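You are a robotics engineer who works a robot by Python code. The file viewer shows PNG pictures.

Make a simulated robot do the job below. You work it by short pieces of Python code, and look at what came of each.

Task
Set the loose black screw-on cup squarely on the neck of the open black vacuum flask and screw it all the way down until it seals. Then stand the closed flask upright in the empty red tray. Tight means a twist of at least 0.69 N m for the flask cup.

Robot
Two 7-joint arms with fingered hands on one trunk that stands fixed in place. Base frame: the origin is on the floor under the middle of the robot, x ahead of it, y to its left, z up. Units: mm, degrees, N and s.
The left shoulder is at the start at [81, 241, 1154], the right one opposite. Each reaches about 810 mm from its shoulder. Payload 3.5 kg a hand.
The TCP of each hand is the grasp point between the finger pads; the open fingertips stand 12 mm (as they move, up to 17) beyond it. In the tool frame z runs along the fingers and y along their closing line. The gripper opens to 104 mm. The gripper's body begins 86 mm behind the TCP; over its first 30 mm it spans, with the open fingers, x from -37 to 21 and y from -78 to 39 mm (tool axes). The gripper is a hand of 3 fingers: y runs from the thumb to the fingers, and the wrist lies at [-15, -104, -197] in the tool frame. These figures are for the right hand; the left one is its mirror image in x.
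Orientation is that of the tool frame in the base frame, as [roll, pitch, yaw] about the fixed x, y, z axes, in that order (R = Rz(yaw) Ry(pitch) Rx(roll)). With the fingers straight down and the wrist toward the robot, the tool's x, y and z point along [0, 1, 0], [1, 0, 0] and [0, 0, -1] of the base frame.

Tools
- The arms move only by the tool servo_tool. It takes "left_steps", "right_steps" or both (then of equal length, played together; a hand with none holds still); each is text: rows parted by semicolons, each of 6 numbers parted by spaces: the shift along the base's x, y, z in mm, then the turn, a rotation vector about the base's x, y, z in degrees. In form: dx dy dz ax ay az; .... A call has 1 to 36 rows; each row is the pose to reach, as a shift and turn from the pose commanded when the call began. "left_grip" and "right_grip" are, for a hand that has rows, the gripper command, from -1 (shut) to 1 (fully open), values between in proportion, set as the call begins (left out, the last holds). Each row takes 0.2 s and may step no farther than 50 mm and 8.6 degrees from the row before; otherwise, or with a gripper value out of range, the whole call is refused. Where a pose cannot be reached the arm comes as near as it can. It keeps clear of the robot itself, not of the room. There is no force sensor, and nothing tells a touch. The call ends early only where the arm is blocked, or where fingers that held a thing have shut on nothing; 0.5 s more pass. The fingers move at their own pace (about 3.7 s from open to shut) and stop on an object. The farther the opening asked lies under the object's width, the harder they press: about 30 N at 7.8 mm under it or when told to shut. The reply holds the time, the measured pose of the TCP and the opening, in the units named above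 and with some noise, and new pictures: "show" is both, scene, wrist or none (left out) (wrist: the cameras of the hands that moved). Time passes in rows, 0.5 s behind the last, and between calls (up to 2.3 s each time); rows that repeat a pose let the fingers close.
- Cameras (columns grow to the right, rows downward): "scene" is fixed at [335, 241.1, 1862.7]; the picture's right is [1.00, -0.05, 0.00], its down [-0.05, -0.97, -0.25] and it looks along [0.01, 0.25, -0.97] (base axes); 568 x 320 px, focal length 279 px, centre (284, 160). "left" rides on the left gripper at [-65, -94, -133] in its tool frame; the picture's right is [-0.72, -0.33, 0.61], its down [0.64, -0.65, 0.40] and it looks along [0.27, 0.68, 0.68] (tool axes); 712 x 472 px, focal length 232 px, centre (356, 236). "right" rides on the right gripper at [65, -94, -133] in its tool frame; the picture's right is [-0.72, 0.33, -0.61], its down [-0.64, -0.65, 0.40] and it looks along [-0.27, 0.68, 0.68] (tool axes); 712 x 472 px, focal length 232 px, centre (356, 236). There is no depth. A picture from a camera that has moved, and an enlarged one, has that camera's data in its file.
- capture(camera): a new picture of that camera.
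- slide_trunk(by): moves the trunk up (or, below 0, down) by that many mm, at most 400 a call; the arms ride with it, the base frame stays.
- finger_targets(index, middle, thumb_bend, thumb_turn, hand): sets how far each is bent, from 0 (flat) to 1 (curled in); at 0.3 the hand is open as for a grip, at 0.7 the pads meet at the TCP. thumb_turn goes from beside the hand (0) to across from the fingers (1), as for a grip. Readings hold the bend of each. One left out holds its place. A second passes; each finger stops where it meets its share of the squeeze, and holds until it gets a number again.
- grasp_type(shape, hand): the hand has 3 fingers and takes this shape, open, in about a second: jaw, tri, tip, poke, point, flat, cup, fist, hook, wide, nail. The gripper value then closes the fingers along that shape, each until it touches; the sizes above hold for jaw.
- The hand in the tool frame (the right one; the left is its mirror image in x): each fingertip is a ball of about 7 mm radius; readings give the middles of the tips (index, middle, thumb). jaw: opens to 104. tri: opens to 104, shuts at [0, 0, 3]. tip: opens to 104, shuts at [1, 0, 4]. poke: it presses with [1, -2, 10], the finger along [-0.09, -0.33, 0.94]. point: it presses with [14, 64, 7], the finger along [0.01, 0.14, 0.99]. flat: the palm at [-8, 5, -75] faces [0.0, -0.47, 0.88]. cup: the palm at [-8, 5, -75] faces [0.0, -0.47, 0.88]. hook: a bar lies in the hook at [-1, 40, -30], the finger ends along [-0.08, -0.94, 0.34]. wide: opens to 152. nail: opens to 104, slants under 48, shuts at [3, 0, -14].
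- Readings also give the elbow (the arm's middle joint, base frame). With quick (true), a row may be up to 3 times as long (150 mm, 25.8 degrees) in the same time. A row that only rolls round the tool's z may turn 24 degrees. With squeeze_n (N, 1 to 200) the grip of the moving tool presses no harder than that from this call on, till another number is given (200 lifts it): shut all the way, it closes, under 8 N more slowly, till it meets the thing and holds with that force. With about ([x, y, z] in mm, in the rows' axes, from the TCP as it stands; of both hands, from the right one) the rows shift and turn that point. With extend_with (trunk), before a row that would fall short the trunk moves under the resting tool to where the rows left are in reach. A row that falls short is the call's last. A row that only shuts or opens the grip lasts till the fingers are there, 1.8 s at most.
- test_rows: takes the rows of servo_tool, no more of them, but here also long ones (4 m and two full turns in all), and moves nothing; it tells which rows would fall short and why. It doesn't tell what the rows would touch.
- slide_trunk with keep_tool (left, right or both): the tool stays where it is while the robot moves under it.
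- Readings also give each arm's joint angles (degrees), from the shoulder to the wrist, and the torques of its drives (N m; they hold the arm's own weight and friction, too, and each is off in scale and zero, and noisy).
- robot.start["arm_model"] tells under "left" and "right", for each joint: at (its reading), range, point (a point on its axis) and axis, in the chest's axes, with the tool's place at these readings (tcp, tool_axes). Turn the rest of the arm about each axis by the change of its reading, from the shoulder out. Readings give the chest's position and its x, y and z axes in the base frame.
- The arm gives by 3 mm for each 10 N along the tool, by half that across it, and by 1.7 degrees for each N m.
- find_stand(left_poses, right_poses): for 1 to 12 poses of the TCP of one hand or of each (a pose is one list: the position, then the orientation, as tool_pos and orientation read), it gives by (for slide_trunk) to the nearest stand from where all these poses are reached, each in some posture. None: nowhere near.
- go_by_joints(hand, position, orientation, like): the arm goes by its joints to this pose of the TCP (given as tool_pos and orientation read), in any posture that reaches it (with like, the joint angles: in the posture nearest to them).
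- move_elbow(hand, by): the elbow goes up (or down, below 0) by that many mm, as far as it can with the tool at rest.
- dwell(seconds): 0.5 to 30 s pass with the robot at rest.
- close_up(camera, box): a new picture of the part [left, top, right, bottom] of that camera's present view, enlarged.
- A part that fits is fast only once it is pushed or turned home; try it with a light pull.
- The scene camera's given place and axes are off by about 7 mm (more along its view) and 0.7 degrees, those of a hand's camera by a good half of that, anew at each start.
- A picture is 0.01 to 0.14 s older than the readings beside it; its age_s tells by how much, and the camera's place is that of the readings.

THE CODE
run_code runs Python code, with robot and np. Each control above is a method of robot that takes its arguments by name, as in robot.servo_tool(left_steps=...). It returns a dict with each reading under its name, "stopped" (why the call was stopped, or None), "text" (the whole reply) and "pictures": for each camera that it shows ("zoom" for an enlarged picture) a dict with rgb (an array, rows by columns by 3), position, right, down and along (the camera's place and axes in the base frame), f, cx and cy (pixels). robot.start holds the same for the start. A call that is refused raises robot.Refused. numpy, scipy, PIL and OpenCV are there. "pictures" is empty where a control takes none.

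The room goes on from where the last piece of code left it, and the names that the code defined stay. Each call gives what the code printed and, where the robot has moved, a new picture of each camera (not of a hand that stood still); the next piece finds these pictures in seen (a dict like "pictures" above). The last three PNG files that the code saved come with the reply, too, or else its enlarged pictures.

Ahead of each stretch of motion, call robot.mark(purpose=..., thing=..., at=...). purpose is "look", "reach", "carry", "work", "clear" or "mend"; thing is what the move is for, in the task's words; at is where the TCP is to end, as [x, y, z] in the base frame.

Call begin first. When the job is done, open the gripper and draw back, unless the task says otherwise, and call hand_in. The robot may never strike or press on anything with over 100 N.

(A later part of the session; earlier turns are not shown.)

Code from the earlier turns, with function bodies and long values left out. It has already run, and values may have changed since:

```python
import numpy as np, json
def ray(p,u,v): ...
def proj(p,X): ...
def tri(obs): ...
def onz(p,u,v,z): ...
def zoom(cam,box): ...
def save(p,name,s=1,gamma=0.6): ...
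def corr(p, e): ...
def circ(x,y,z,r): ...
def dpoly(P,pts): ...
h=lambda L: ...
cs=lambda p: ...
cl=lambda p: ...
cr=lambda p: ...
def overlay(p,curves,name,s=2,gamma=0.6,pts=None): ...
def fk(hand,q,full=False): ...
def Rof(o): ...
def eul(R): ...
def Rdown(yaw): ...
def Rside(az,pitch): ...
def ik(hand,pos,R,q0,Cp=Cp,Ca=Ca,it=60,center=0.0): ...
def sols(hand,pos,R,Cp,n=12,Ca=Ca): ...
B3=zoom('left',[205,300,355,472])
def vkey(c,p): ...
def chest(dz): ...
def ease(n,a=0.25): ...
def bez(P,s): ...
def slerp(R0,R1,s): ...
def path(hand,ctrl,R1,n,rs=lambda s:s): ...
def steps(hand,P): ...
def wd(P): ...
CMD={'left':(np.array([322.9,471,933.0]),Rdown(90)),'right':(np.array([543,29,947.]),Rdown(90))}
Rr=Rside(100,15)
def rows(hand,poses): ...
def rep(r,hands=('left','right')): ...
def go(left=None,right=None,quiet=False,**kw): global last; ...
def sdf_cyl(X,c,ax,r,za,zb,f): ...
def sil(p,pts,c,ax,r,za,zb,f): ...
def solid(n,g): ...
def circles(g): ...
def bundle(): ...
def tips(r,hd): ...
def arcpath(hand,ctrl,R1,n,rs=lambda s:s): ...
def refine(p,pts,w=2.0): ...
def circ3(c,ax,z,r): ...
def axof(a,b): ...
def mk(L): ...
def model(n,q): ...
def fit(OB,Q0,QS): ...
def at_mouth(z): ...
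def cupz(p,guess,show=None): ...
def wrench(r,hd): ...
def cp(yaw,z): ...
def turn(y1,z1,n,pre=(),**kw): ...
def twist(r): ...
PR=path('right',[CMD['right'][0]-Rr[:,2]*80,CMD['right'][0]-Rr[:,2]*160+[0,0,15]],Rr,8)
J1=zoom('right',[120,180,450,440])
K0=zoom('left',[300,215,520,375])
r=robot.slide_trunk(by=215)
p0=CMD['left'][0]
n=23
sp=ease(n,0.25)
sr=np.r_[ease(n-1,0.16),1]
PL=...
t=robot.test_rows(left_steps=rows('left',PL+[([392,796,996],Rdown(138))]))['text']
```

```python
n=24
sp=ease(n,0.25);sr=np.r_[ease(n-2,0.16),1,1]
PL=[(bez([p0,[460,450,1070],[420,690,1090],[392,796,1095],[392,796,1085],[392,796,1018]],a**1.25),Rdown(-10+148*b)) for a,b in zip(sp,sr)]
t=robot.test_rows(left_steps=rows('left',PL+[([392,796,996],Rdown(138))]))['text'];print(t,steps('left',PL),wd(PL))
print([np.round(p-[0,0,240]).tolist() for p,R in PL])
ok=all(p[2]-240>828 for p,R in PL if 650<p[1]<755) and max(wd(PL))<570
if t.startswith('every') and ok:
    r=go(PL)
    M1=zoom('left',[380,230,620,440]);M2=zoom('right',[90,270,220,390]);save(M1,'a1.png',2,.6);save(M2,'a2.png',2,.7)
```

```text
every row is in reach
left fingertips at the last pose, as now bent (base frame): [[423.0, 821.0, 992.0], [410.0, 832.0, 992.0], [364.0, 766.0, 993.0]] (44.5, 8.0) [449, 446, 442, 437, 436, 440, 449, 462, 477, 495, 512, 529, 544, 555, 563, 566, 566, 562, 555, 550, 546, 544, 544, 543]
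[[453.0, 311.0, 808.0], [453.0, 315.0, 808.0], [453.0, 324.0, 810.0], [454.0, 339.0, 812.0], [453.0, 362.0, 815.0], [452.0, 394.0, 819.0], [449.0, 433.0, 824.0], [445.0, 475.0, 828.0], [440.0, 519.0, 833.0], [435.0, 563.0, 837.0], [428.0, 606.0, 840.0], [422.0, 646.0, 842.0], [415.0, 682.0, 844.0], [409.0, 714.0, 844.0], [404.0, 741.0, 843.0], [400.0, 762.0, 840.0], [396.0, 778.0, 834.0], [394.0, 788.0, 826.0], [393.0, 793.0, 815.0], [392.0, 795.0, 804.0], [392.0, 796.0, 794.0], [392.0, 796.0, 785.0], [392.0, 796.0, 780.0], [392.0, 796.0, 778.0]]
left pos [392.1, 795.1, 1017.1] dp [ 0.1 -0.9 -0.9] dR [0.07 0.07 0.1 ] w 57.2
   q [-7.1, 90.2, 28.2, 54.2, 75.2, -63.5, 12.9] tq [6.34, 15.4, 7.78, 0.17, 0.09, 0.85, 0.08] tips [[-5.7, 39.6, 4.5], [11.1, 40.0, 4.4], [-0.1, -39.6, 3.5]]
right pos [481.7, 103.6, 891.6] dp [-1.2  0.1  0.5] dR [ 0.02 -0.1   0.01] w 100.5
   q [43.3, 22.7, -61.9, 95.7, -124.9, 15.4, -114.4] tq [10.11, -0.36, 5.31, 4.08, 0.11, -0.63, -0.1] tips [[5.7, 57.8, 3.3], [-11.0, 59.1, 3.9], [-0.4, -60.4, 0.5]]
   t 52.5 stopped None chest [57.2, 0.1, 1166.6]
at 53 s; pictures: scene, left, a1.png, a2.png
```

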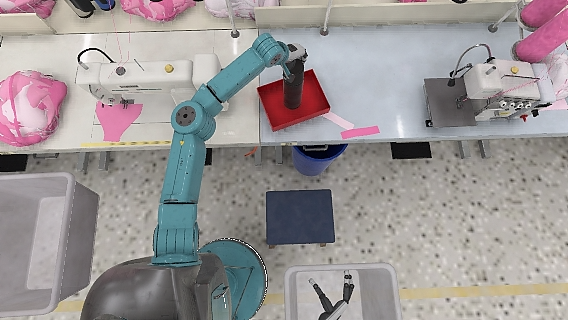

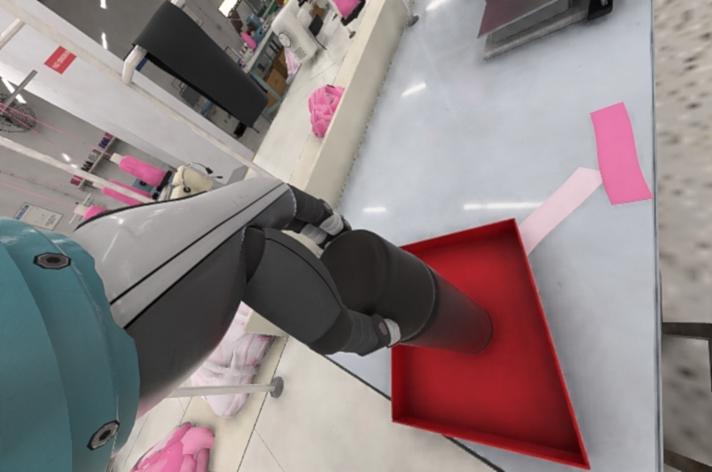

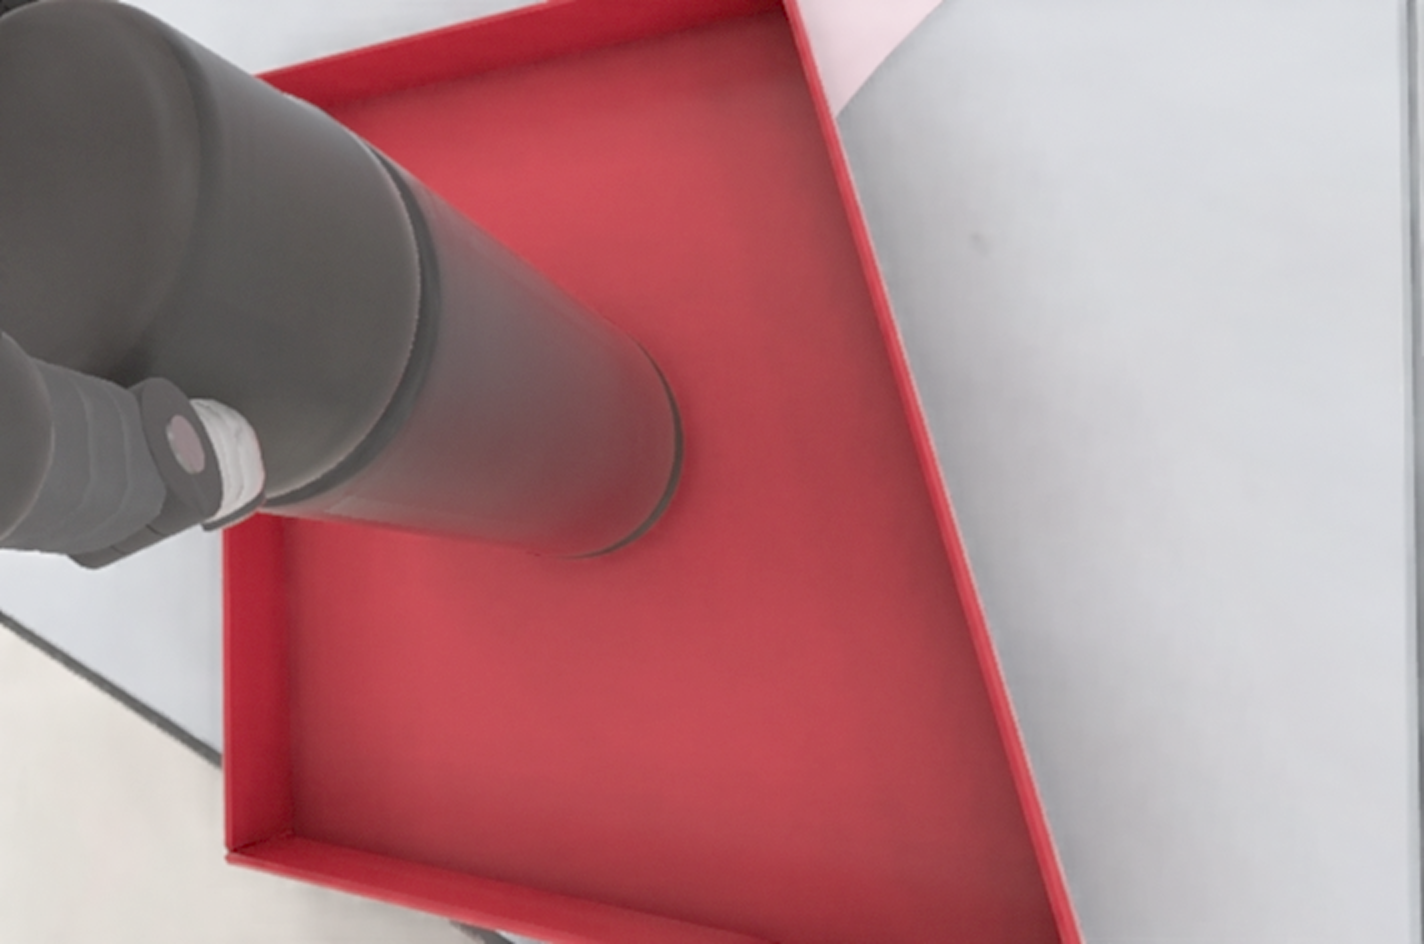

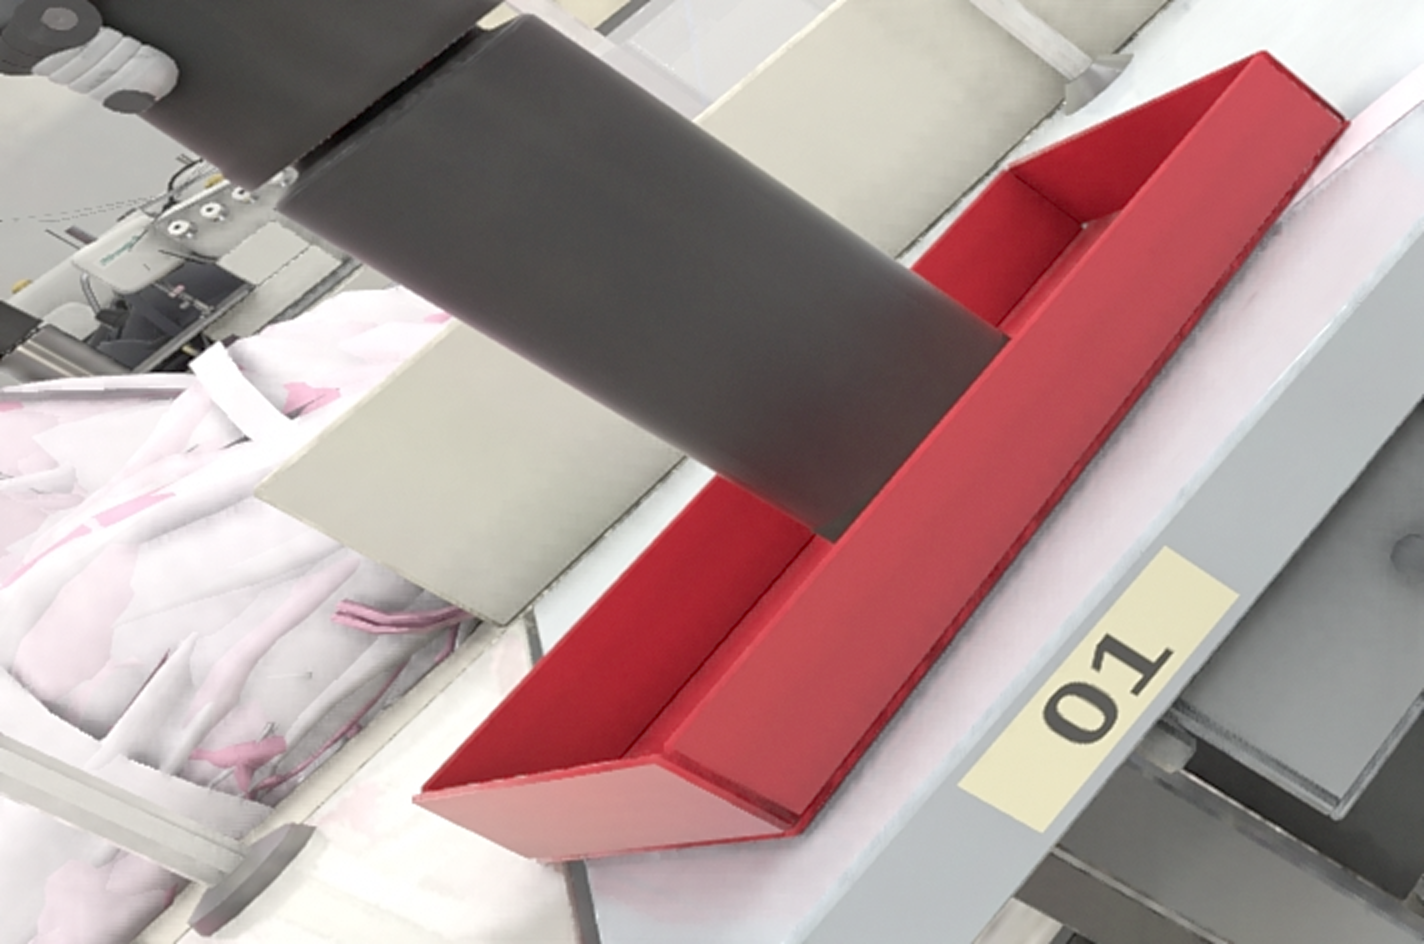

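```python
fl,e=tri([(cr(M2),1083/2,224/2),(cl(B3),457/2,365/2)]);print('floor corner',fl,e,tri([(cr(M2),797/2,836/2),(cl(B3),519,284)]))
zf=float(np.clip(fl[2],760,766))
for z,n in [(zf+239.5-1.5,5),(zf+239.5-5,2),(zf+239.5-8.5,2)]:
    r=go(path('left',[[392,796,z]],Rdown(138),n))
    lag=r['left_tool_pos'][2]-z;print(z,'lag',round(lag,1))
    if lag>0.9 or r['stopped']:break
```

```text
floor corner [483.1 933.1 763.5] [0.7, 0.7] (array([305.3, 665.4, 761.5]), [1.1, 1.1])
left pos [392.7, 795.4, 1006.0] dp [ 0.7 -0.6  4.5] dR [ 0.22 -0.06 -0.1 ] w 57.3
   q [-7.2, 88.9, 27.6, 55.2, 74.3, -62.2, 13.6] tq [4.55, 12.24, 5.56, -0.33, -0.02, 0.26, 0.09] tips [[-4.9, 39.7, 4.0], [9.4, 40.2, 3.5], [-0.1, -39.6, 3.5]]
right pos [482.2, 103.2, 891.9] dp [-0.7 -0.3  0.8] dR [ 0.02 -0.1   0.01] w 100.5
   q [43.3, 22.7, -61.9, 95.7, -124.9, 15.4, -114.5] tq [10.15, -0.49, 4.93, 3.63, 0.21, -0.7, -0.14] tips [[5.7, 57.8, 3.3], [-11.0, 59.1, 3.9], [-0.4, -60.4, 0.5]]
   t 54.0 stopped None chest [57.6, -0.6, 1167.5]
1001.5 lag 4.5
at 54 s; pictures: scene, left
```

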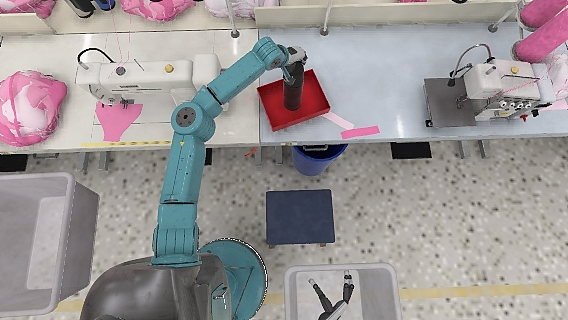

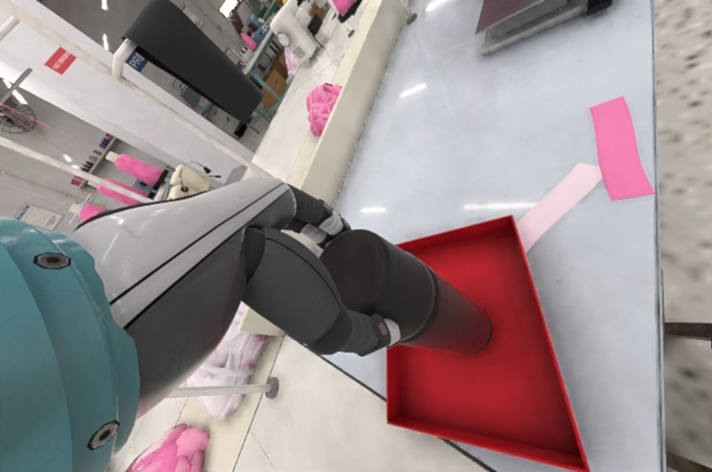

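```python
PL=arcpath('left',[[392,796,1070],[392,796,1090],[390,770,1100],[385,640,1105]],Rdown(125),10,rs=lambda s:np.clip((s-.3)/.7,0,1))
t=robot.test_rows(left_steps=rows('left',PL))['text'];print(t,steps('left',PL),[np.round(p).tolist() for p,R in PL])
robot.mark(purpose='clear',thing='closed flask in the red tray',at=[385,640,1105])
r=go([CMD['left']],left_grip=1)
if t.startswith('every') and r['left_gripper_width']>95:
    r=go(PL)
    N1=zoom('right',[50,235,220,390]);N2=zoom('scene',[240,40,390,150]);save(N1,'a1.png',2,.6);save(N2,'a2.png',2,.8)
```

```text
every row is in reach
left fingertips at the last pose, as now bent (base frame): [[420.0, 658.0, 1101.0], [411.0, 670.0, 1101.0], [352.0, 616.0, 1102.0]] (30.5, 2.5) [[392.0, 796.0, 1008.0], [392.0, 796.0, 1026.0], [392.0, 794.0, 1055.0], [391.0, 781.0, 1082.0], [390.0, 754.0, 1094.0], [388.0, 724.0, 1099.0], [387.0, 693.0, 1102.0], [386.0, 664.0, 1104.0], [385.0, 646.0, 1105.0], [385.0, 640.0, 1105.0]]
left pos [391.2, 794.9, 1002.6] dp [-0.8 -1.1  1.1] dR [-0.07 -0.07  0.  ] w 98.0
   q [-7.4, 88.7, 27.4, 55.3, 74.3, -62.0, 13.8] tq [5.2, 13.83, 6.36, 0.02, 0.03, 0.37, 0.09] tips [[-5.4, 57.9, 2.7], [11.3, 58.2, 3.7], [0.4, -60.7, 1.4]]
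right pos [482.5, 103.6, 891.7] dp [-0.4  0.1  0.6] dR [ 0.02 -0.1   0.01] w 100.5
   q [43.3, 22.7, -61.9, 95.7, -124.9, 15.4, -114.4] tq [10.01, 0.03, 5.36, 3.76, 0.14, -0.61, -0.16] tips [[5.7, 57.8, 3.3], [-11.0, 59.1, 3.9], [-0.4, -60.4, 0.5]]
   t 55.9 stopped None chest [57.9, -0.1, 1167.4]
left pos [384.9, 638.5, 1104.4] dp [-0.1 -1.5 -0.6] dR [-0.02 -0.14  0.1 ] w 98.1
   q [7.4, 75.2, 47.8, 95.8, 58.2, -101.4, 19.3] tq [5.27, 12.14, 5.49, 0.44, -0.02, 0.49, 0.09] tips [[-6.1, 59.0, 3.8], [11.4, 58.9, 4.3], [0.4, -60.7, 1.4]]
right pos [482.5, 103.6, 891.7] dp [-0.4  0.1  0.6] dR [ 0.02 -0.1   0.01] w 100.5
   q [43.3, 22.7, -61.9, 95.6, -124.8, 15.4, -114.5] tq [9.43, -0.23, 5.29, 4.31, 0.14, -0.64, -0.07] tips [[5.7, 57.8, 3.3], [-11.0, 59.1, 3.9], [-0.4, -60.4, 0.5]]
   t 58.4 stopped None chest [58.2, 0.3, 1168.8]
at 58 s; pictures: scene, left, a1.png, a2.png
```

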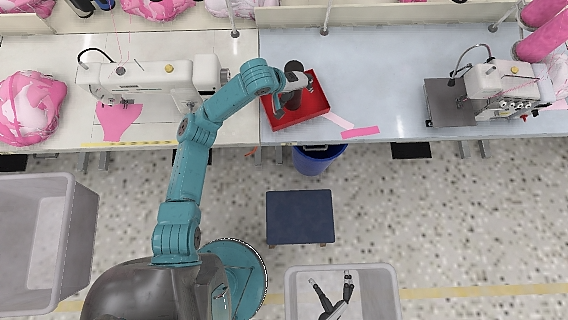

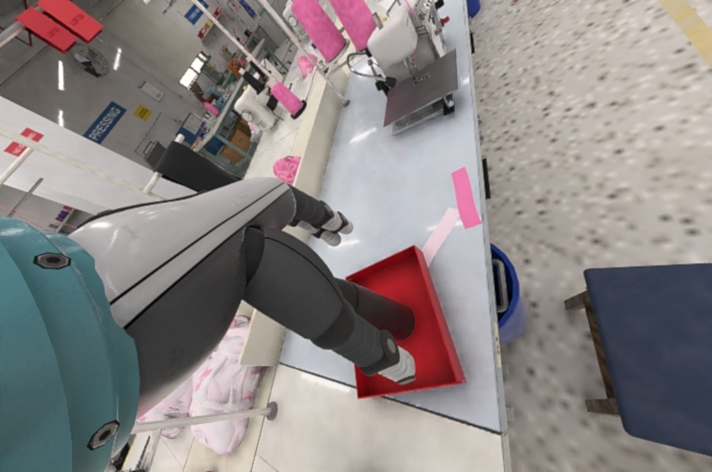

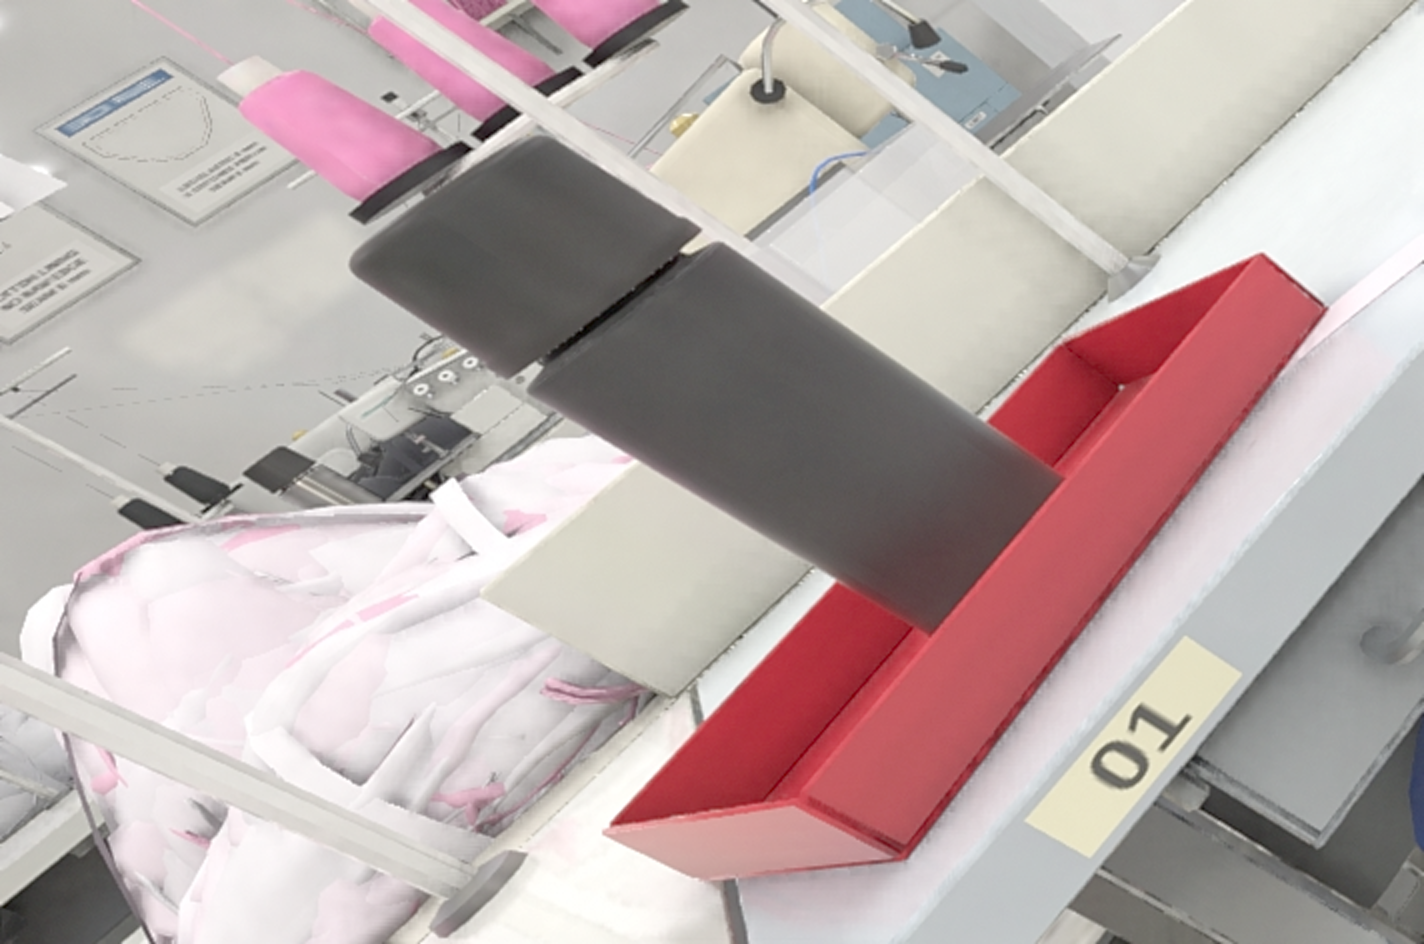

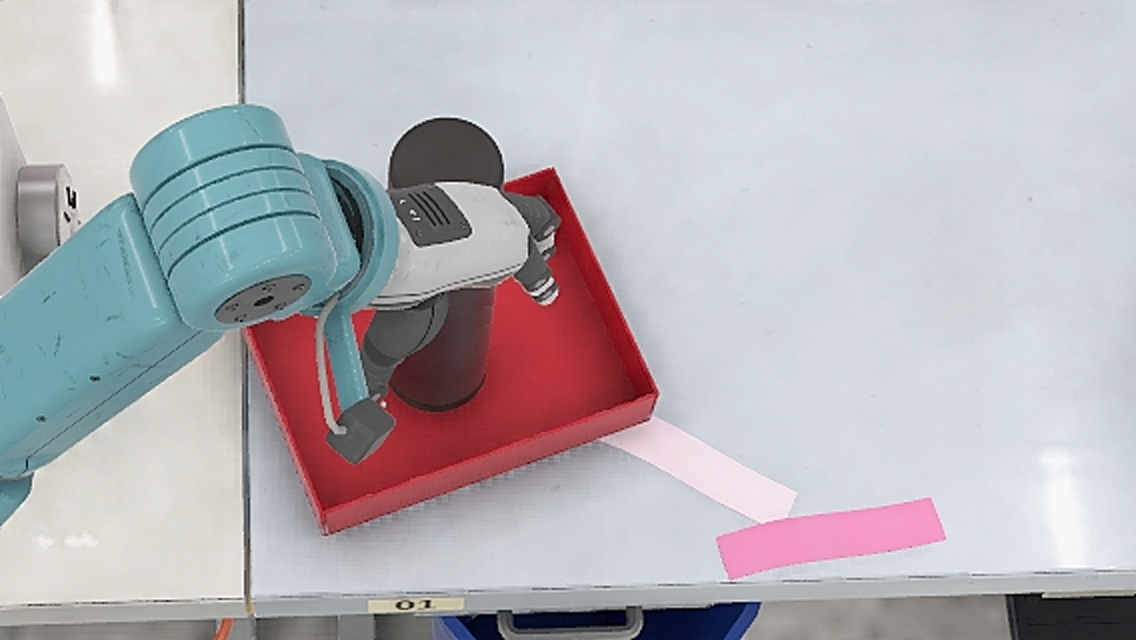

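Request:
hand_in()

```text
Handed in.
```

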